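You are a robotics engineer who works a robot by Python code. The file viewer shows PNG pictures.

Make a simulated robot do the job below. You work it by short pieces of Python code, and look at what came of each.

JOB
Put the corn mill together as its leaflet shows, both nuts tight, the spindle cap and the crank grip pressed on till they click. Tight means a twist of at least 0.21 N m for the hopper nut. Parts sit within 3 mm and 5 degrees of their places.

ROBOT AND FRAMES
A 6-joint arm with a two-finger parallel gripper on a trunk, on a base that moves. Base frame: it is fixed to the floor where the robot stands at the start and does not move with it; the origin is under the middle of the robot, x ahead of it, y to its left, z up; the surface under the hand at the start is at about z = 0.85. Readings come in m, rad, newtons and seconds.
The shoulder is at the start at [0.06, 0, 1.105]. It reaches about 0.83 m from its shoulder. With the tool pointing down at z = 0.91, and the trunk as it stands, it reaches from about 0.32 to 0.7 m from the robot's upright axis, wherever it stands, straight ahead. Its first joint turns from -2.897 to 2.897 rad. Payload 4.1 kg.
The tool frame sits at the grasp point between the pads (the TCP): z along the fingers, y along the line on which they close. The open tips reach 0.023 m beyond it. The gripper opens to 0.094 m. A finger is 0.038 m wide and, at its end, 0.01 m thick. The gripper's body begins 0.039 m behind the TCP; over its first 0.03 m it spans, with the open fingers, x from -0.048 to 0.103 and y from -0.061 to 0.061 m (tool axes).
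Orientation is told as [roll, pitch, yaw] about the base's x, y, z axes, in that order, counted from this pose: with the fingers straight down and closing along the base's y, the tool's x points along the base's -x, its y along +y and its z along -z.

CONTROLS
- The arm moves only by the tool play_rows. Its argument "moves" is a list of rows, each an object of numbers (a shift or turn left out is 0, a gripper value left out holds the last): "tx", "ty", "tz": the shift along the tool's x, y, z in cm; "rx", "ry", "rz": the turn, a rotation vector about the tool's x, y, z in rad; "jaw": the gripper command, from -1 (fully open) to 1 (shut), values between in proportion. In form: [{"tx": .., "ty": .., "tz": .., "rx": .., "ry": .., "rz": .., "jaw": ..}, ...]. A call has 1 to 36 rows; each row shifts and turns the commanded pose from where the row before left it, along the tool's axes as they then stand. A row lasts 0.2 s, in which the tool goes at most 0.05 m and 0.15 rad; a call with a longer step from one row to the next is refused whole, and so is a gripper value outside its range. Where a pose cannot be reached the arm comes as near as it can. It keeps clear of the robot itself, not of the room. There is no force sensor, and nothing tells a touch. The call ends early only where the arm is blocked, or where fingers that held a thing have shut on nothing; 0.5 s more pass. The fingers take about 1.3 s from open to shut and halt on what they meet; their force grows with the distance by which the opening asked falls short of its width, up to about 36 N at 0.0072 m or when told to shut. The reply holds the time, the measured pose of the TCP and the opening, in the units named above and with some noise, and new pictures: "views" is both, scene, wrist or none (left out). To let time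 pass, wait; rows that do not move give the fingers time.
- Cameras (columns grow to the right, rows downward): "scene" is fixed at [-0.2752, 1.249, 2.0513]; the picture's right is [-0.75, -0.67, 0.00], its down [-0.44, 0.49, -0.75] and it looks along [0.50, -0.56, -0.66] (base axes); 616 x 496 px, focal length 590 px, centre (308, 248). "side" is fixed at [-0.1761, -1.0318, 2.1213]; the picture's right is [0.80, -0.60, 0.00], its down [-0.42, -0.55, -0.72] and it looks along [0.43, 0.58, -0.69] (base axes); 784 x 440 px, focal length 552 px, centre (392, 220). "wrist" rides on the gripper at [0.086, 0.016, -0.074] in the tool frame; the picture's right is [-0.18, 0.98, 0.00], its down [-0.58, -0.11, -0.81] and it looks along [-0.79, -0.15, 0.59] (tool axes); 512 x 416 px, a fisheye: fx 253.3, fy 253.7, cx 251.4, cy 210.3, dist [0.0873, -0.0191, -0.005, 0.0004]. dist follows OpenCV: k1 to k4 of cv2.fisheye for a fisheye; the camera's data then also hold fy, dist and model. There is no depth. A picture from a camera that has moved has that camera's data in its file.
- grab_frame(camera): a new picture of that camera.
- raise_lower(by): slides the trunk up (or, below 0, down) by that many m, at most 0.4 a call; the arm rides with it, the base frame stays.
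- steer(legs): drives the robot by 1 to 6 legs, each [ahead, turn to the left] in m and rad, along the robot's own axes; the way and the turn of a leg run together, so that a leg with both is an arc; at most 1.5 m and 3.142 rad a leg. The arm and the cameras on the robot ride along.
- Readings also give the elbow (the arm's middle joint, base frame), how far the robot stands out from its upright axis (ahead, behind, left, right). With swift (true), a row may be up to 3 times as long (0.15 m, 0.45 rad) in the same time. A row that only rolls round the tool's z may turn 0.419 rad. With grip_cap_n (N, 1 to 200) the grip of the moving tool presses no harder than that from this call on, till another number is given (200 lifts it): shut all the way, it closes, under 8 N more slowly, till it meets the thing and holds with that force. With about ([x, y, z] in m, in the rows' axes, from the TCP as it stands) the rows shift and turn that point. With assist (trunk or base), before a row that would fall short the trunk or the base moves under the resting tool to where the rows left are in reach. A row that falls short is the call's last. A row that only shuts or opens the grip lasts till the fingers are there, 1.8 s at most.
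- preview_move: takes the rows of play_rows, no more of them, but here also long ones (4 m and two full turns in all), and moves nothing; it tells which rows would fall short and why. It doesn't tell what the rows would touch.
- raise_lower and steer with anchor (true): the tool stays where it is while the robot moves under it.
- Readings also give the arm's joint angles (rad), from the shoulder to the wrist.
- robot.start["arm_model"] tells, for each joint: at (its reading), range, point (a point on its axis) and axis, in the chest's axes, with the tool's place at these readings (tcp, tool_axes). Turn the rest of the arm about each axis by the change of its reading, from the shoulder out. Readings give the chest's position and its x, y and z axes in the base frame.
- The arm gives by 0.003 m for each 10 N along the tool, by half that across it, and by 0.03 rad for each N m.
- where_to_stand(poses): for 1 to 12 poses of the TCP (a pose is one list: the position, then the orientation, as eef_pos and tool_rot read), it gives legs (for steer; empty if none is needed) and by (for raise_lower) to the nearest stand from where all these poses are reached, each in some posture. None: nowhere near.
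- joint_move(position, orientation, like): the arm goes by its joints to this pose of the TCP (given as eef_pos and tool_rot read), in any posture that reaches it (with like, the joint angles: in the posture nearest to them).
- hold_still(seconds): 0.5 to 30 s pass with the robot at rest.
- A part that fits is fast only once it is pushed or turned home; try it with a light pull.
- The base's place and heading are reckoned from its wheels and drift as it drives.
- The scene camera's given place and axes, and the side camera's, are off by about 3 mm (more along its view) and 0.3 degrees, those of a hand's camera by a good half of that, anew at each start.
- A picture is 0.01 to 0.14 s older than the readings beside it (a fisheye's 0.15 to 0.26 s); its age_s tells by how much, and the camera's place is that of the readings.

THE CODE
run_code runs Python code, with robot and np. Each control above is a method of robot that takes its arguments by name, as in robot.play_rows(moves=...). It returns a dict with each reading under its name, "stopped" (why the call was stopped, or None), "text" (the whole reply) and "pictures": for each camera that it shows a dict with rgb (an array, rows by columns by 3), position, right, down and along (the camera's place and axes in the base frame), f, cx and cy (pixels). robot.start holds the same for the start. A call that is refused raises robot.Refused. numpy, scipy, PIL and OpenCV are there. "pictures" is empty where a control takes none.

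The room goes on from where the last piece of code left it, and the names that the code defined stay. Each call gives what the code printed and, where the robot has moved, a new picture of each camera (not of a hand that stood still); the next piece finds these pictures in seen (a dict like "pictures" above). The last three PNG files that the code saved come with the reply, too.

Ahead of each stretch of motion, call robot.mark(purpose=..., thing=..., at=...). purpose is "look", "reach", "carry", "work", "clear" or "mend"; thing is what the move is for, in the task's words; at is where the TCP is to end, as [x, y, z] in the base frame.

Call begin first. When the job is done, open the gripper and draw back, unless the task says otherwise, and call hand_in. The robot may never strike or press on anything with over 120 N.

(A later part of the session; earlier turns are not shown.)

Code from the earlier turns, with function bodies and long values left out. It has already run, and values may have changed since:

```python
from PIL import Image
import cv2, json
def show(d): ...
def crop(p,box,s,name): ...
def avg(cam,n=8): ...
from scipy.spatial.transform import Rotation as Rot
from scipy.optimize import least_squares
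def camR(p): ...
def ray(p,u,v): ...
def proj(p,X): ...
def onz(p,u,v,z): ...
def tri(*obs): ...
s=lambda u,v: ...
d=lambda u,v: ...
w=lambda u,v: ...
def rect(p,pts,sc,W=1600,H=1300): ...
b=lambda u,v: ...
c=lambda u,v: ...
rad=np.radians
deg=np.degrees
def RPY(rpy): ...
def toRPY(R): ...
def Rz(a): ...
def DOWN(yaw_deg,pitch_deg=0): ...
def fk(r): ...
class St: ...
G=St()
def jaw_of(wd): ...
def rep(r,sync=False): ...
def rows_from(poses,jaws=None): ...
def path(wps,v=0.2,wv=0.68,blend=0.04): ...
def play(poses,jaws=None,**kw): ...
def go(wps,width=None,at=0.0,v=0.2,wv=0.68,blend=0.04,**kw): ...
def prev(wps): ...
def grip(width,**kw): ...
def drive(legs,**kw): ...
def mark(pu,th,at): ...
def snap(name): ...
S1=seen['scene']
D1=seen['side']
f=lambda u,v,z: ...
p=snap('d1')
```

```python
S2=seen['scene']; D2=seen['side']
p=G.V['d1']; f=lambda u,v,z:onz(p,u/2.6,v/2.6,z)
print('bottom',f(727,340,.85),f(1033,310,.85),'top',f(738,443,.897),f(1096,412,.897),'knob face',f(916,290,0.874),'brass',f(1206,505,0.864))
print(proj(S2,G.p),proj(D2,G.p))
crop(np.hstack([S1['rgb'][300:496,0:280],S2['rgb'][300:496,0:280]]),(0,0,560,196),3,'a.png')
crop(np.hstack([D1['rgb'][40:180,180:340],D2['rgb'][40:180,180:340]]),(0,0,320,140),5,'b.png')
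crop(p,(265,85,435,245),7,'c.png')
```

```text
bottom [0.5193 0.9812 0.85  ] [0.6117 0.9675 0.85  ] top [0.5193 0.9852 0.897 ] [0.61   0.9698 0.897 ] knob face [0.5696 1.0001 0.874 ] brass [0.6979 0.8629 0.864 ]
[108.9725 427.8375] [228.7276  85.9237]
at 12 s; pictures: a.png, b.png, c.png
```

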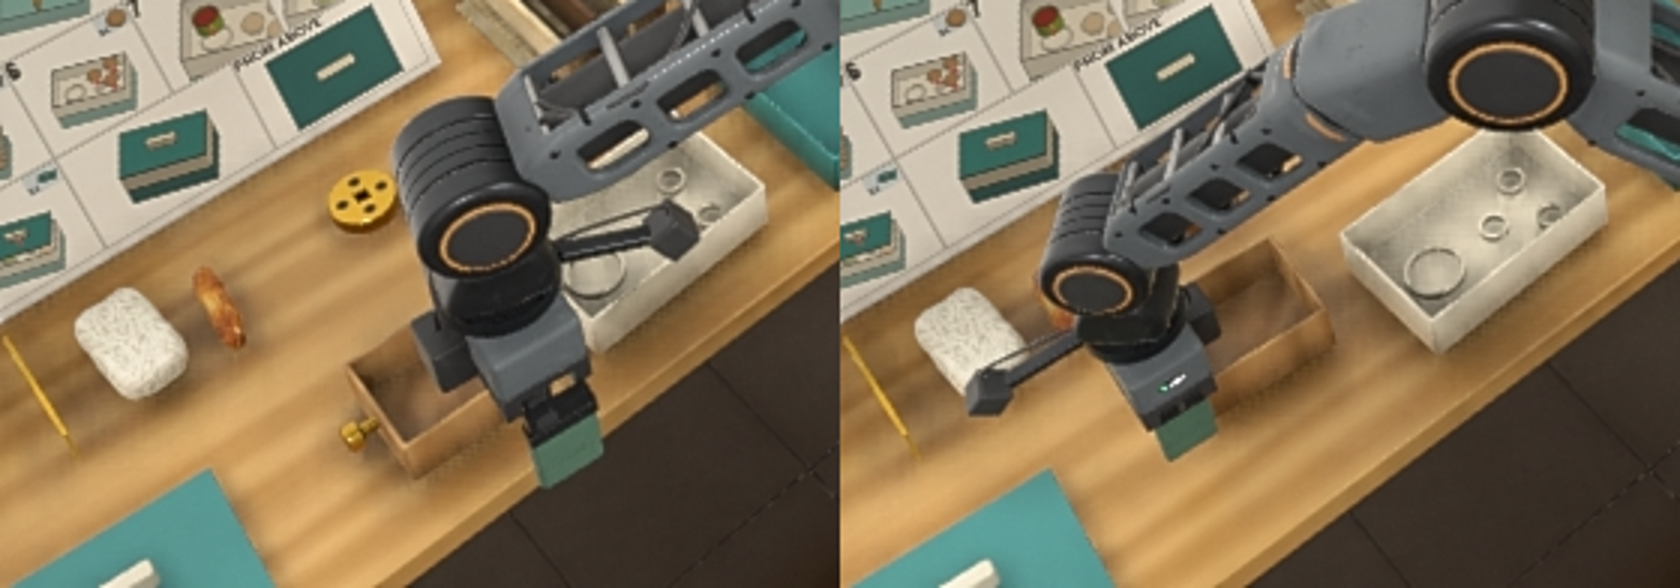

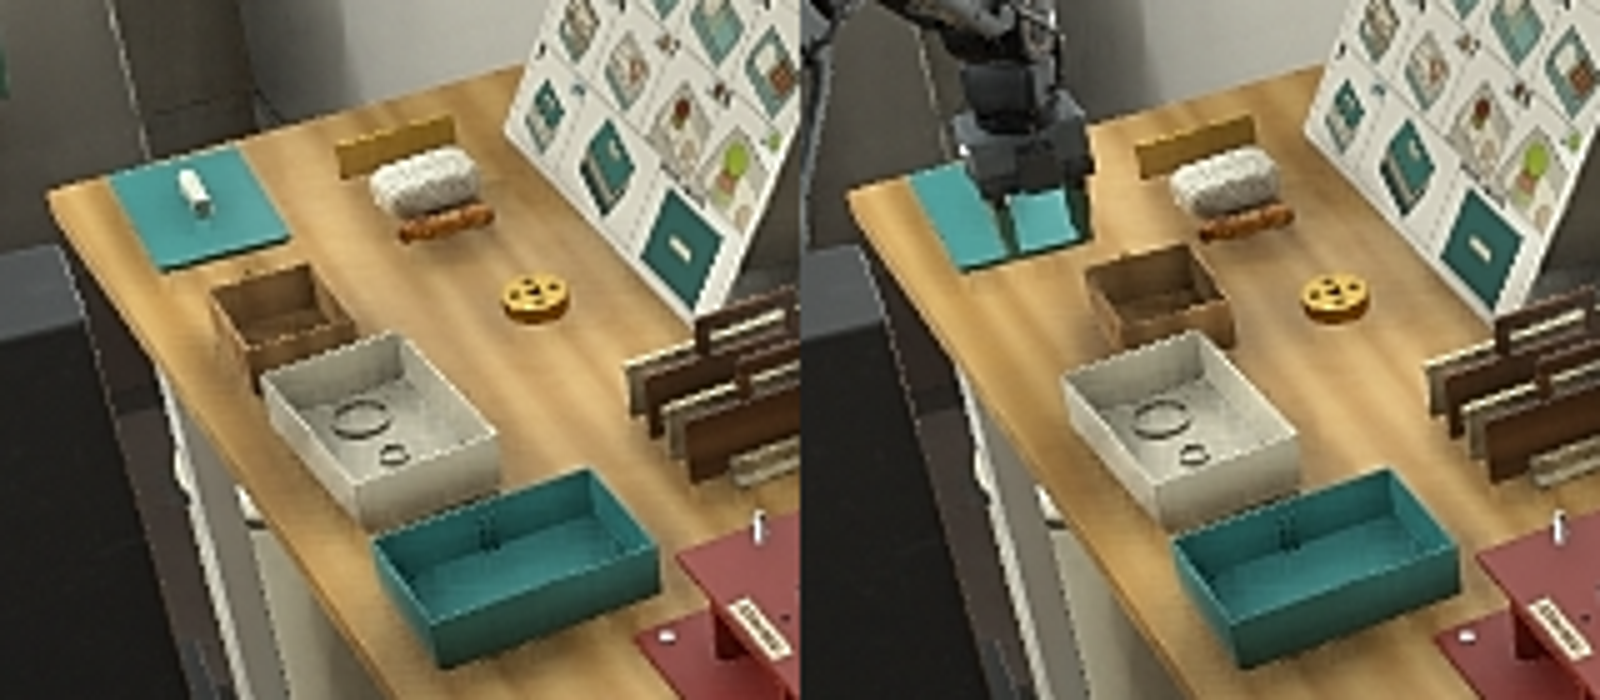

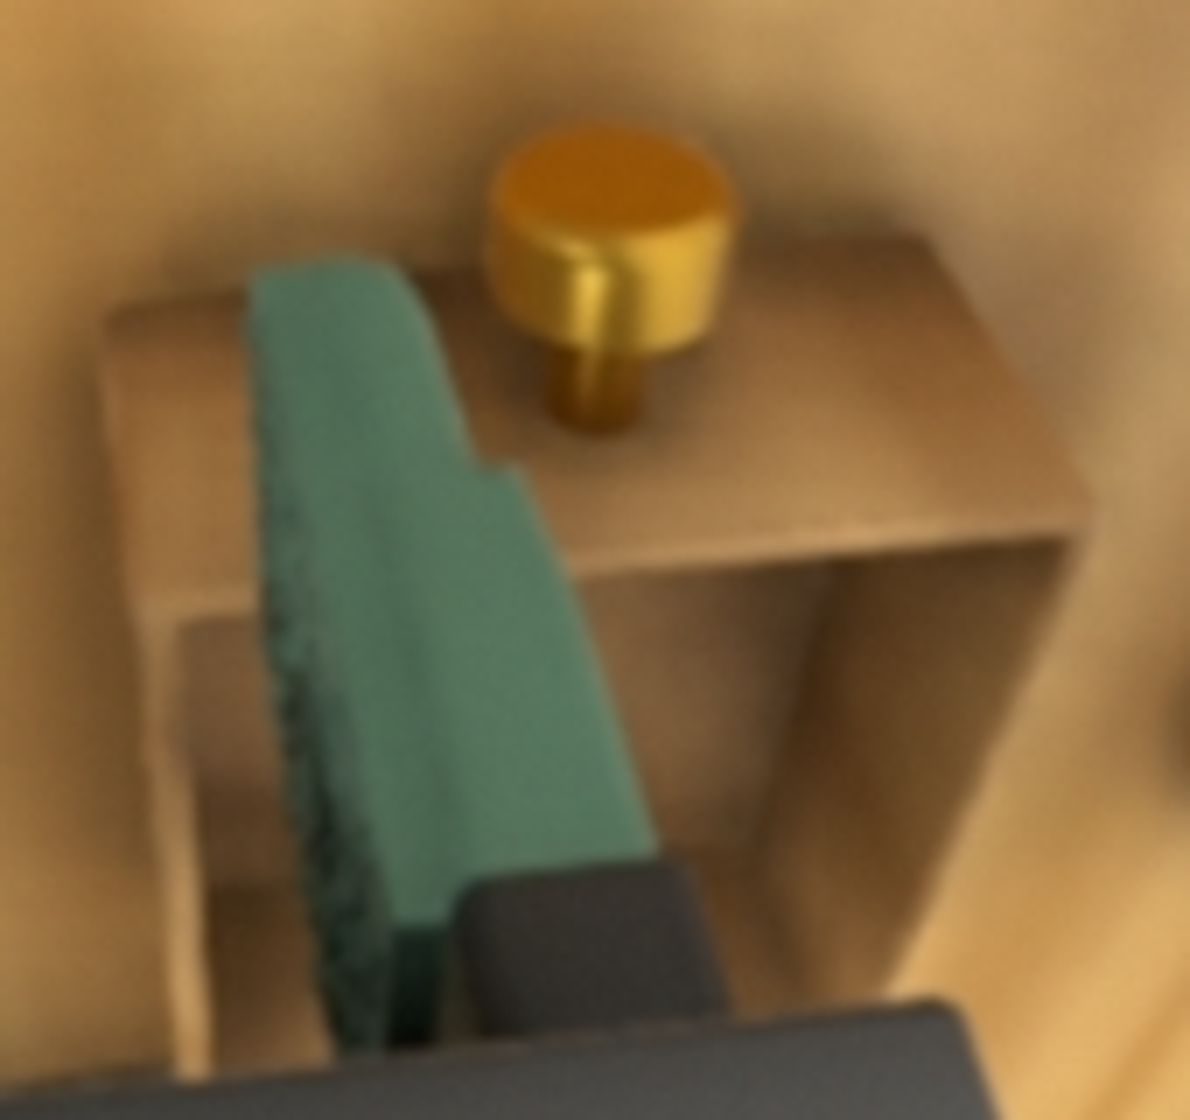

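```python
G.HEp=np.array([0.086,0.016,-0.074]); G.HER=Rot.from_rotvec(rad([-38.89,-46.81,92.37])).as_matrix()
def cam_at(p,pos,R):
    q=dict(p); M=R@G.HER; q['position']=pos+R@G.HEp; q['right'],q['down'],q['along']=M.T; return q
def tcam(name): return cam_at(G.V[name],np.zeros(3),np.eye(3))
def wcam(name):
    p=G.V[name]; return cam_at(p,p['cmd'][0],RPY(p['r']['tool_rot']))
def seg(a,b,n=20): return np.linspace(np.array(a,float),np.array(b,float),n)
def poly(pts,n=20): return np.vstack([seg(pts[i],pts[(i+1)%len(pts)],n) for i in range(len(pts))])
def circ(c,r,R=np.eye(3),n=60,a0=0,a1=2*np.pi):
    a=np.linspace(a0,a1,n); return np.array(c)+np.stack([r*np.cos(a),r*np.sin(a),0*a],1)@R.T
def over(p,curves,box,s,name,gamma=1.0):
    a=np.clip(p['rgb'],0,255).astype(np.float32)[box[1]:box[3],box[0]:box[2]]
    a=cv2.resize(a,None,fx=s,fy=s,interpolation=cv2.INTER_CUBIC)
    a=np.ascontiguousarray((255*(np.clip(a,0,255)/255)**gamma).astype(np.uint8))
    cols=[(0,255,255),(255,0,255),(0,255,0),(255,255,0),(80,120,255),(255,255,255)]
    for i,cv in enumerate(curves):
        uv=(proj(p,cv)-np.array(box[:2]))*s-0.5
        cv2.polylines(a,[np.int32(np.round(uv*16))],False,cols[i%6],1,cv2.LINE_AA,4)
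    Image.fromarray(a).save(name)
def fingers(wd): return [poly([[0.019,sg*wd/2,0.023],[-0.019,sg*wd/2,0.023],[-0.019,sg*wd/2,-0.03],[0.019,sg*wd/2,-0.03]]) for sg in (1,-1)]
over(tcam('start'),fingers(0.0939),(80,100,440,270),4.5,'a.png')
over(tcam('d1'),fingers(0.05),(120,100,390,270),6,'b.png')
```

```text
at 12 s; pictures: a.png, b.png
```

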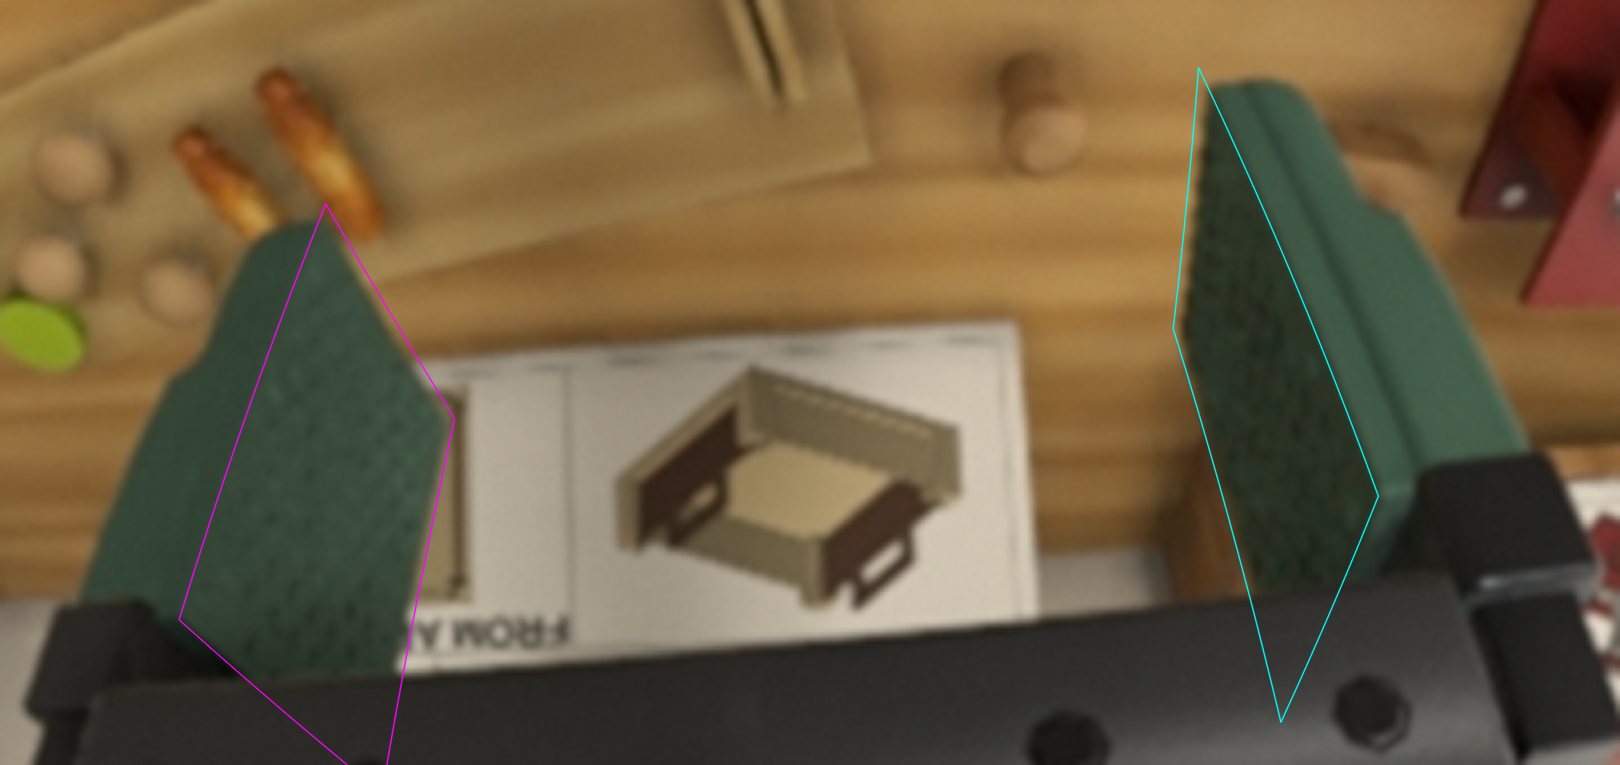

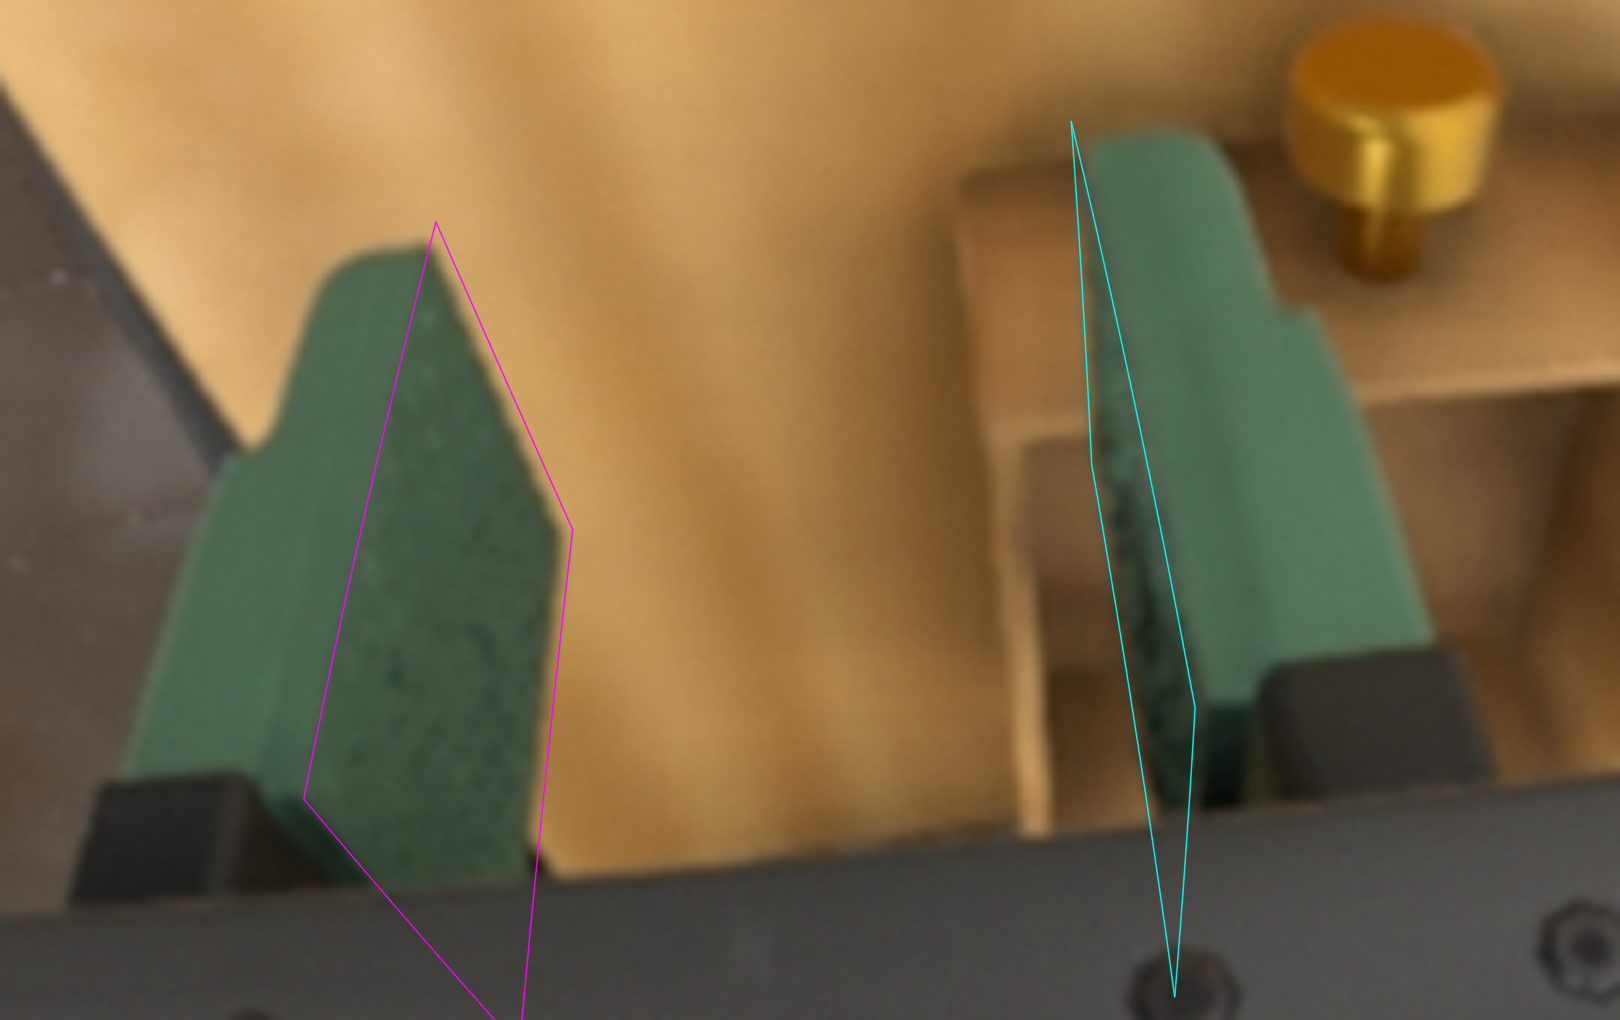

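```python
p=wcam('d1'); uv=lambda u,v:np.array([265+u/7,85+v/7])
def dr_pts(x):
    cx,cy,yaw,Wd,H,kl,kz=x; R=Rz(yaw); o=np.array([cx,cy,0.85])
    return lambda P: o+np.array(P)@R.T
def res(x):
    T=dr_pts(x); cx,cy,yaw,Wd,H,kl,kz=x; e=[]
    for P,m in [([0,-Wd/2,0],uv(100,310)),([0,Wd/2,0],uv(925,235)),([0,-Wd/2,H],uv(135,600)),([0,Wd/2,H],uv(1098,510)),([-kl,0,kz],uv(613,180))]:
        e+=list(proj(p,T(P))-m)
    L=proj(p,T(seg([0,-Wd/2,H],[0.104,-Wd/2,H],2000))); e.append(np.min(np.linalg.norm(L-uv(178,1070),axis=1)))
    e.append((kz-H/2)*1000)
    return e
o=least_squares(res,[0.565,0.975,rad(-98.4),0.09,0.048,0.028,0.024],diff_step=1e-4); print(o.x,deg(o.x[2]),np.round(o.fun,1))
T=dr_pts(o.x); Wd,H,kl,kz=o.x[3:]; Ry=Rot.from_euler('y',np.pi/2).as_matrix()
over(p,[T(poly([[0,-Wd/2,0],[0,Wd/2,0],[0,Wd/2,H],[0,-Wd/2,H]])),T(poly([[0,-Wd/2,H],[0,Wd/2,H],[.104,Wd/2,H],[.104,-Wd/2,H]])),T(circ([-kl,0,kz],0.011,Ry)),T(circ([-kl+0.012,0,kz],0.011,Ry)),T(circ([0,0,kz],0.0045,Ry))],(265,85,435,245),7,'a.png')
DR=o.x.copy()
```

```text
[ 0.5643  0.9715 -1.7335  0.0933  0.0448  0.025   0.0228] -99.32291533898808 [-0.  -0.3  0.2  0.4  0.2 -0.2  0.3  0.2 -0.7 -0.1  0.2  0.4]
at 12 s; pictures: a.png
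```

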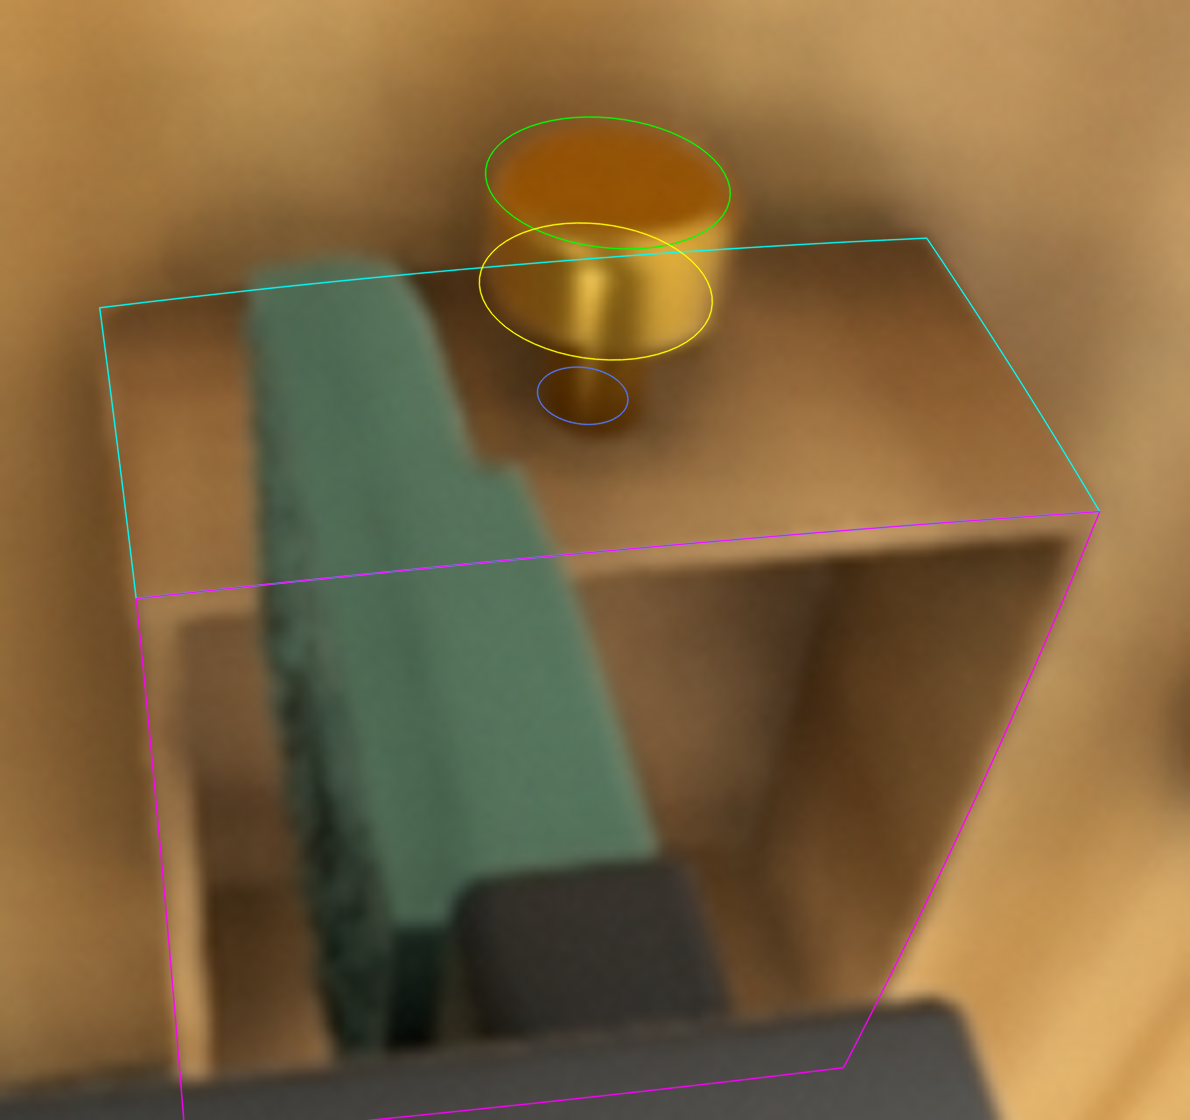

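```python
yaw=-99.0
tgt=T([-0.028,0.0007,0.034]); print(tgt)
mark('reach','drawer',tgt)
go([(tgt+[0,0,0.045],DOWN(yaw)),(tgt,None,0.1)],v=0.15,blend=0.03)
p=snap('d2'); crop(p,(100,60,420,280),4.5,'a.png')
```

```text
[0.5696 0.999  0.884 ]
t 14.1 pos [0.571  1.0002 0.8825] rpy [  0.     0.29 -98.84] w 0.05 | err mm [ 1.4  1.2 -1.5] deg [ 0.28 -0.04  0.16] | fk-meas [ 0.3 -1.2  1.9]
   q [ 38.7  56.8   0.   72.7   0.2  50.3 138.1] base [0.1219, 0.5823, 1.364] trunk [-0.535, 0.055]  
d2 cam in tool [ 0.088   0.0163 -0.0743] [-38.84 -46.87  92.26]
at 14 s; pictures: scene, wrist, side, a.png
```

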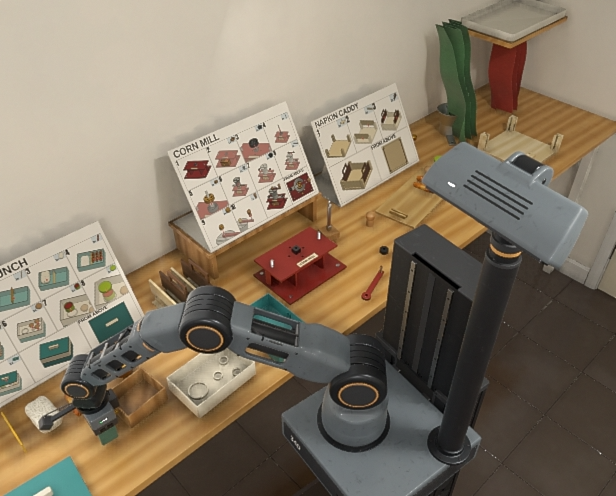

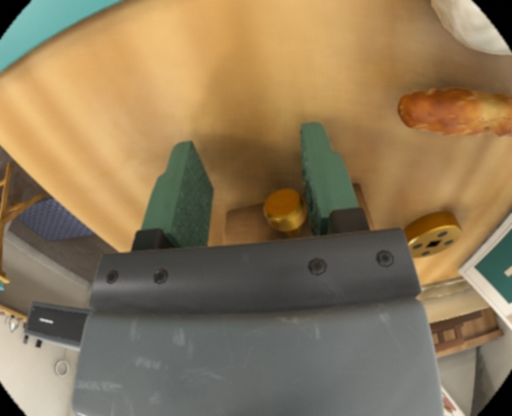

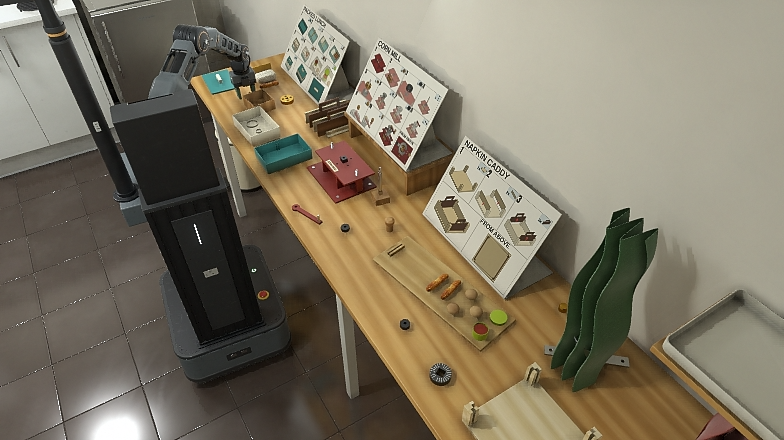

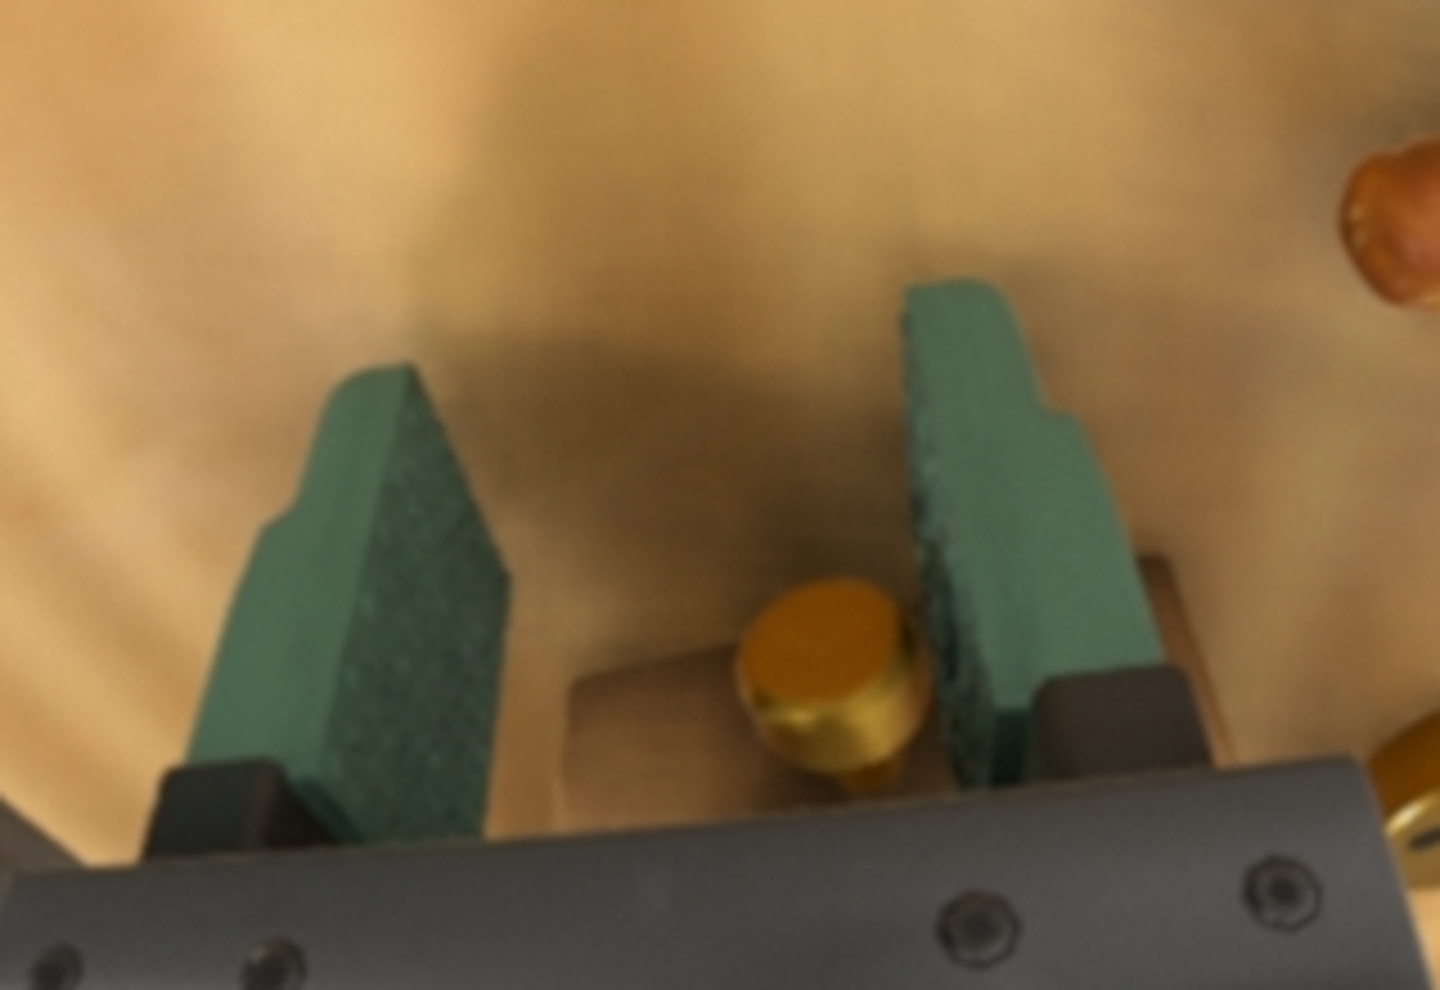

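```python
S3=seen['scene']; D3=seen['side']
p=wcam('d2'); uv=lambda u,v:np.array([100+u/4.5,60+v/4.5])
def res(x):
    xx=np.r_[x,DR[3:]]; T=dr_pts(xx); e=[]
    for P,m in [([0,-Wd/2,0],uv(568,680)),([0,Wd/2,0],uv(1168,550)),([-kl,0,kz],uv(822,645))]:
        e+=list(proj(p,T(P))-m)
    return e
o=least_squares(res,DR[:3]); print(o.x,deg(o.x[2]),np.round(o.fun,1))
T=dr_pts(np.r_[o.x,DR[3:]]); T0=dr_pts(DR)
p['rgb']=seen['wrist']['rgb']
over(p,[T(poly([[0,-Wd/2,0],[0,Wd/2,0],[0,Wd/2,H],[0,-Wd/2,H]])),T0(poly([[0,-Wd/2,0],[0,Wd/2,0],[0,Wd/2,H],[0,-Wd/2,H]])),T(circ([-kl,0,kz],0.011,Ry)),T(circ([-kl+0.012,0,kz],0.011,Ry)),T(circ([0,0,kz],0.0045,Ry))],(180,140,480,280),5,'a.png')
print('brass',onz(p,432,244,0.864),onz(wcam('d1'),1206/2.6,505/2.6,0.864))
crop(np.hstack([S2['rgb'][340:470,60:200],S3['rgb'][340:470,60:200]]),(0,0,280,130),6,'b.png')
crop(np.hstack([D2['rgb'][60:130,210:300],D3['rgb'][60:130,210:300]]),(0,0,180,70),9,'c.png')
```

```text
[ 0.579   0.9481 -1.5589] -89.31764441111248 [ 0.7  0.4 -1.3  0.1  0.5 -0.9]
brass [0.6948 0.8566 0.864 ] [0.6963 0.8596 0.864 ]
at 14 s; pictures: a.png, b.png, c.png
```

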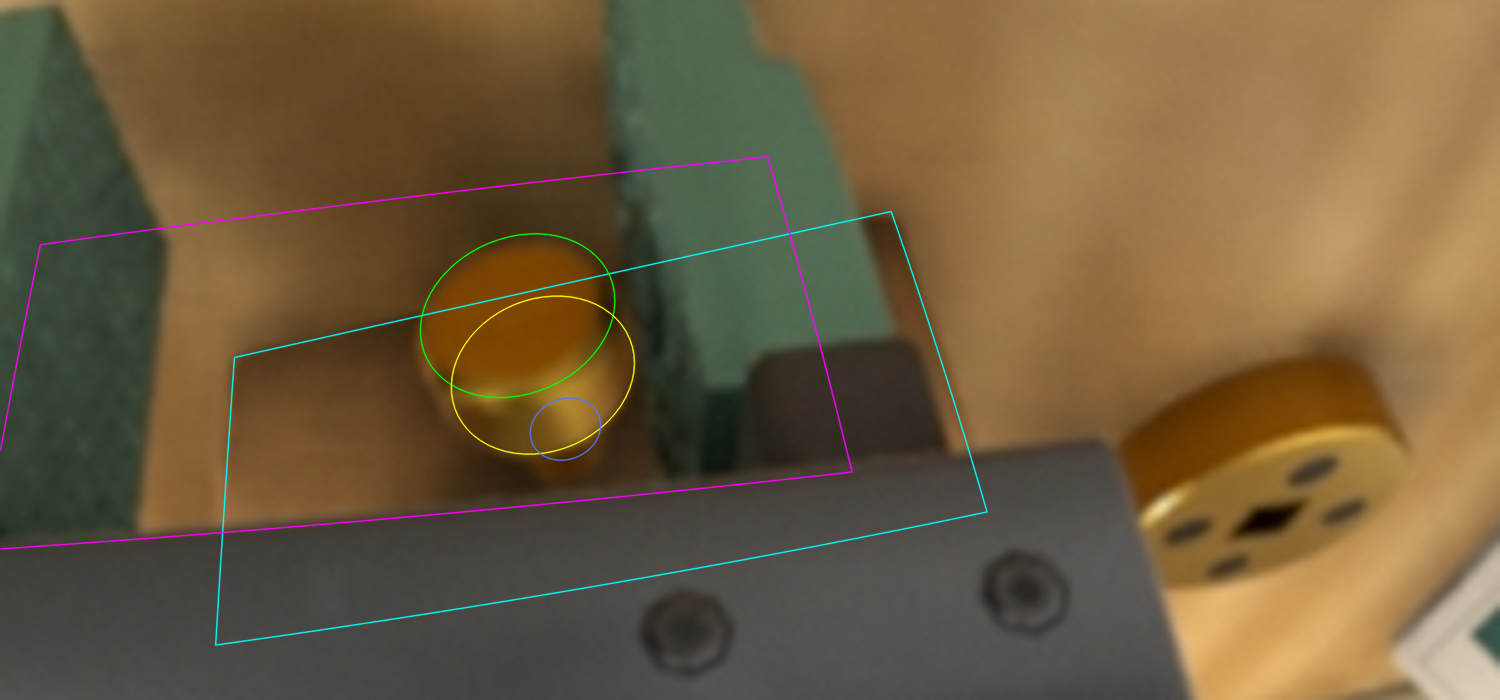

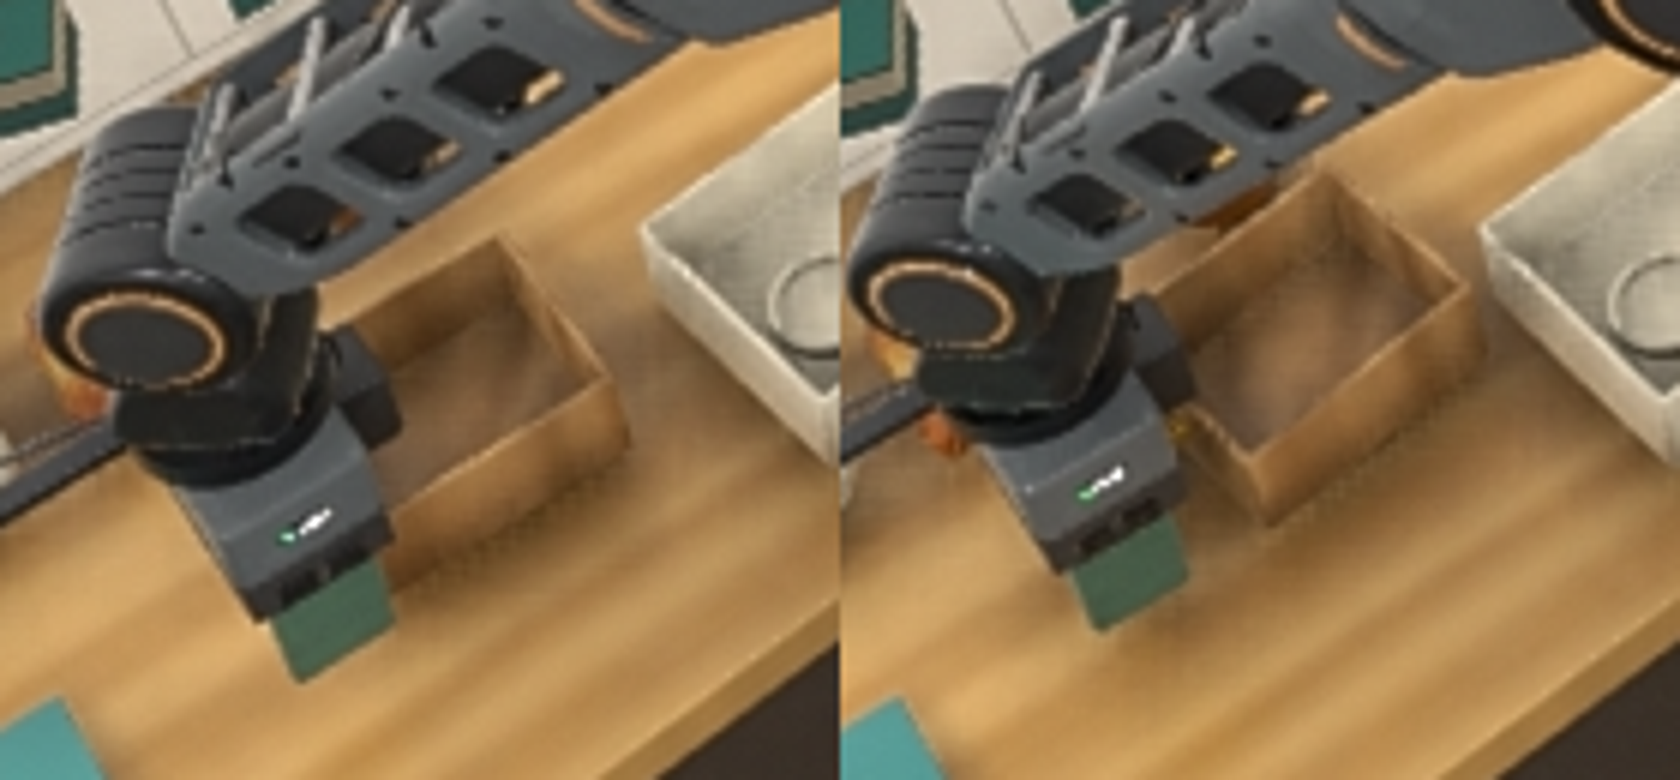

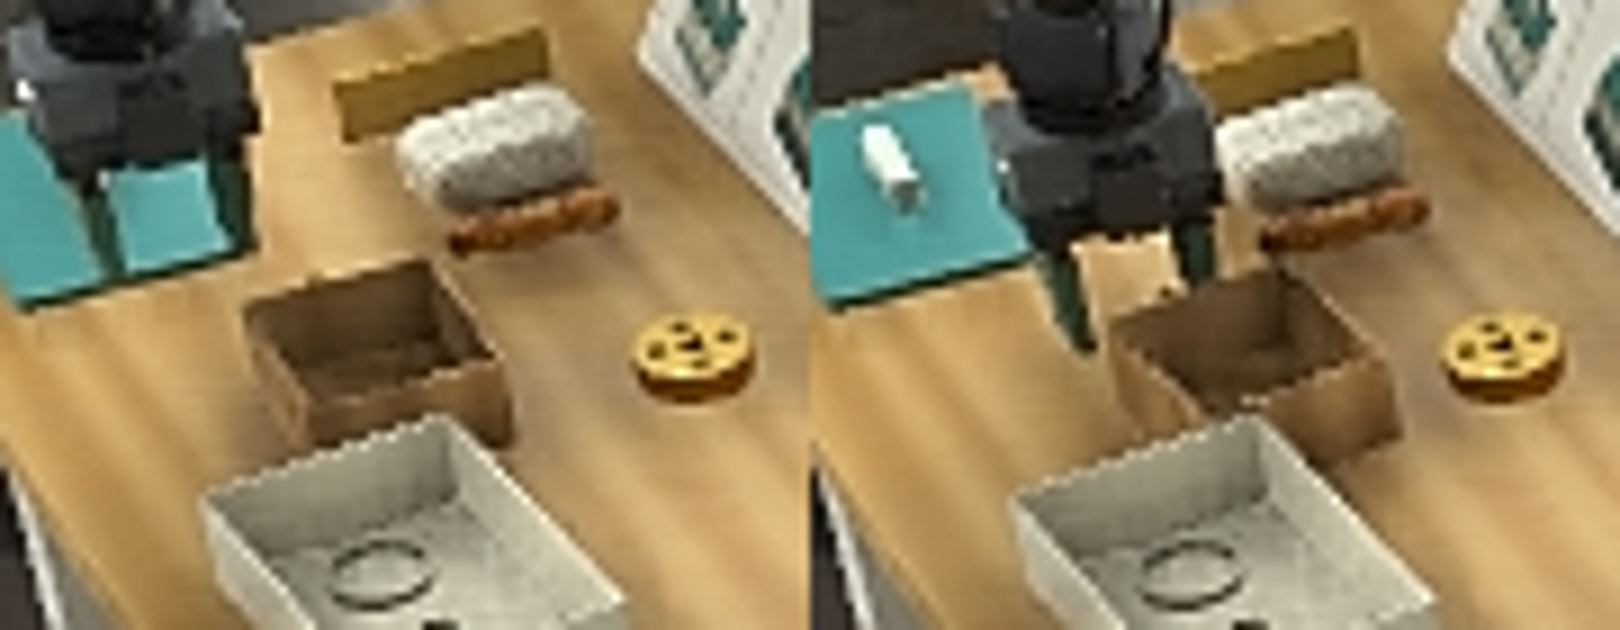

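```python
a=onz(S3,60+(1253-840)/6,340+462/6,0.897); b_=onz(S3,60+(1472-840)/6,340+287/6,0.897); print(deg(np.arctan2(*(b_-a)[[1,0]])))
kn=T([-kl,0,kz]); yaw=-90.3
tgt=kn+Rz(rad(yaw))@np.array([-0.003,0,0]); tgt[2]=0.885; print(tgt)
mark('reach','drawer',tgt)
go([(tgt,DOWN(yaw))],v=0.06,wv=0.4)
p=snap('d3'); crop(p,(100,60,420,280),4.5,'a.png')
```

```text
-89.08369622584887
[0.5787 0.9761 0.885 ]
t 15.5 pos [0.5793 0.9771 0.8837] rpy [  0.17   0.17 -90.36] w 0.05 | err mm [ 0.6  1.  -1.3] deg [ 0.17 -0.17 -0.06] | fk-meas [0.8 0.1 3.3]
   q [ 40.9  55.3   0.   75.2  -0.1  49.2 127.4] base [0.1219, 0.5823, 1.364] trunk [-0.535, 0.055]  
d3 cam in tool [ 0.0877  0.0158 -0.0741] [-38.98 -46.77  92.27]
at 16 s; pictures: scene, wrist, side, a.png
```

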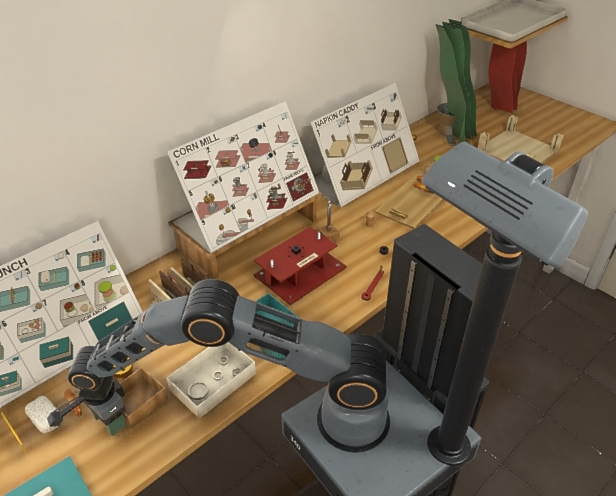

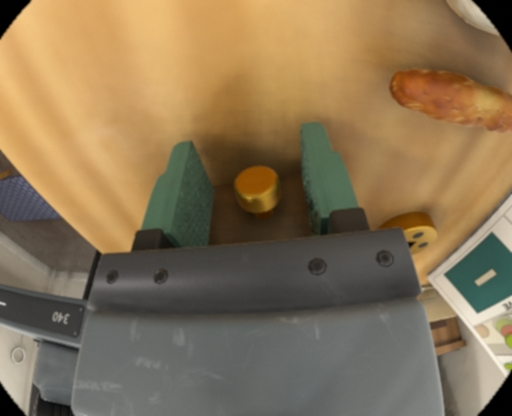

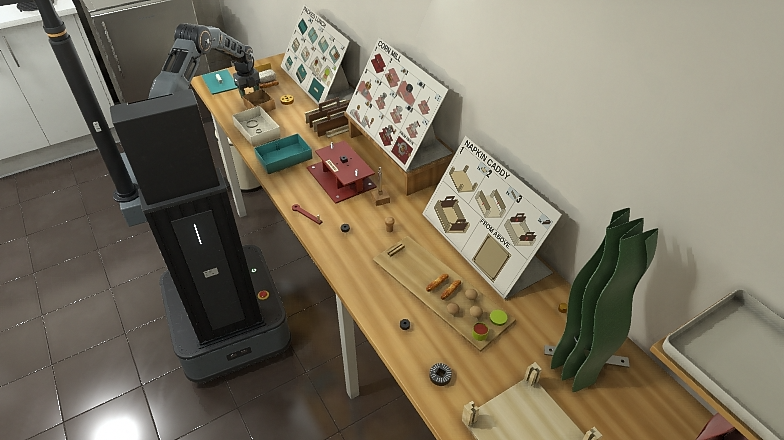

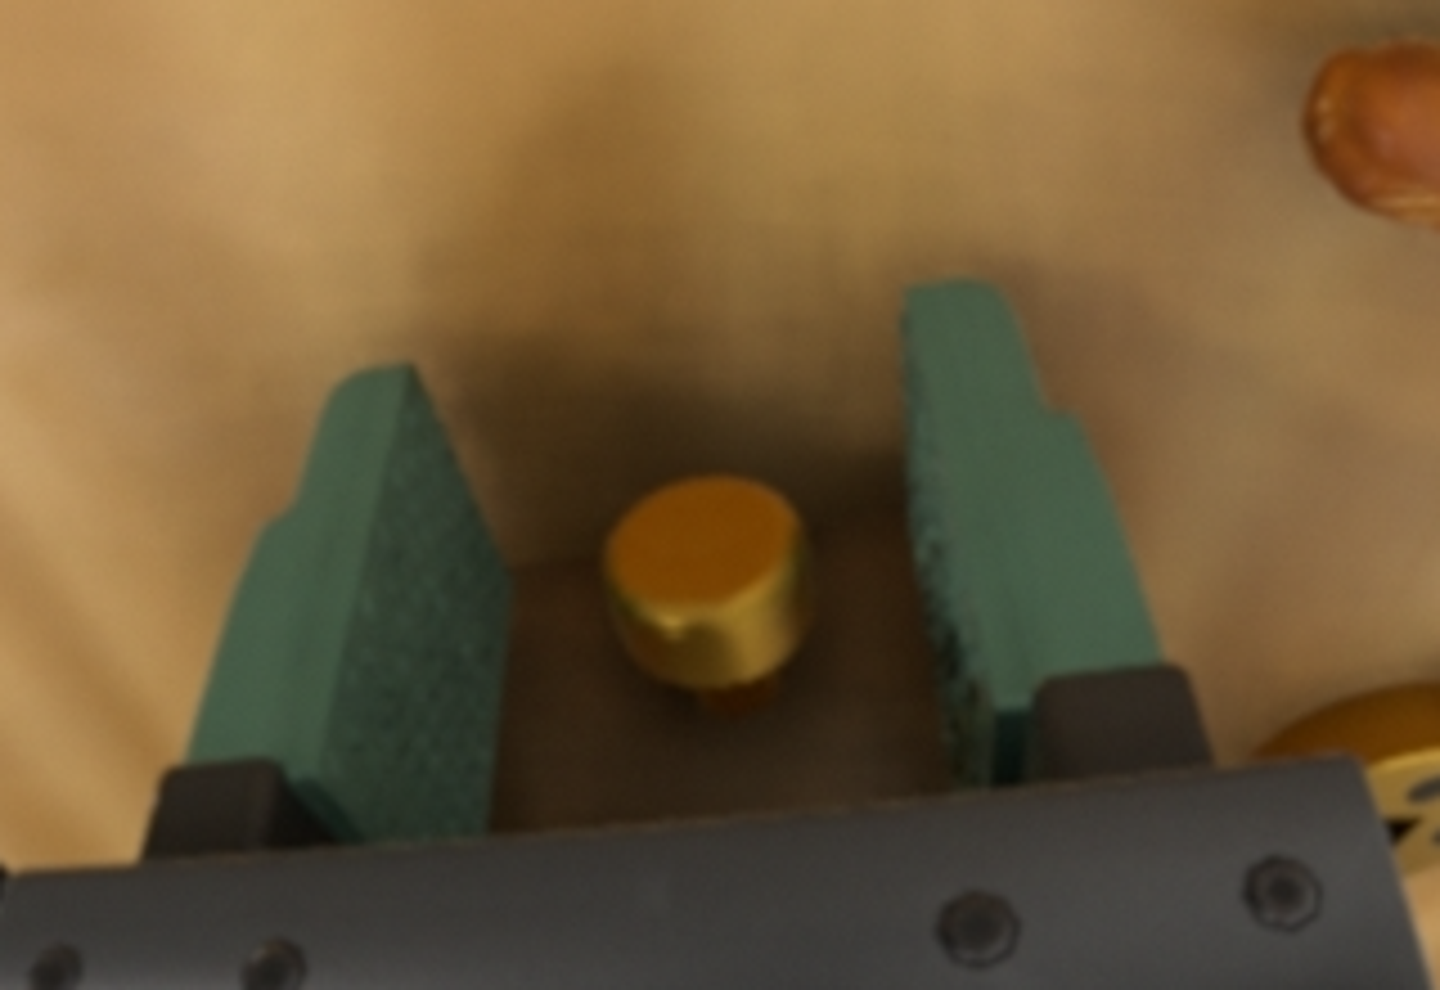

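```python
grip(0)
p=snap('d4')
mark('carry','drawer',[0.395,0.325,0.895])
go([(G.p+[0,0,0.03],None,0.1),(G.p+[-0.01,0,0.13],None),([0.49,0.65,1.07],DOWN(-48)),([0.40,0.325,1.06],DOWN(-5.5))],v=0.22)
p=snap('d5'); crop(p,(0,0,512,416),2.8,'a.png')
crop(np.hstack([G.V['d4']['rgb'][100:260,170:340],G.V['d5']['rgb'][100:260,170:340]]),(0,0,340,160),4.5,'b.png')
```

```text
t 16.7 pos [0.5793 0.9773 0.8834] rpy [  0.17   0.17 -90.36] w 0.0207 | err mm [ 0.6  1.2 -1.6] deg [ 0.17 -0.17 -0.06] | fk-meas [ 0.4 -0.4  2.5]
   q [ 40.9  55.4   0.   75.2  -0.1  49.3 127.4] base [0.1219, 0.5823, 1.364] trunk [-0.535, 0.055]  
d4 cam in tool [ 0.0876  0.0158 -0.0741] [-38.99 -46.79  92.26]
t 21.6 pos [0.4007 0.3263 1.0587] rpy [ 0.   -0.11 -5.39] w 0.0207 | err mm [ 0.7  1.3 -1.3] deg [-0.01 -0.11  0.11] | fk-meas [-0.3 -0.8  1.3]
   q [127.9  14.9   0.  109.9   0.   55.2 -44.5] base [0.1219, 0.5823, 1.364] trunk [-0.535, 0.055]  
d5 cam in tool [ 0.0891  0.017  -0.0743] [-38.8  -46.85  92.36]
at 22 s; pictures: scene, wrist, side, a.png, b.png
```

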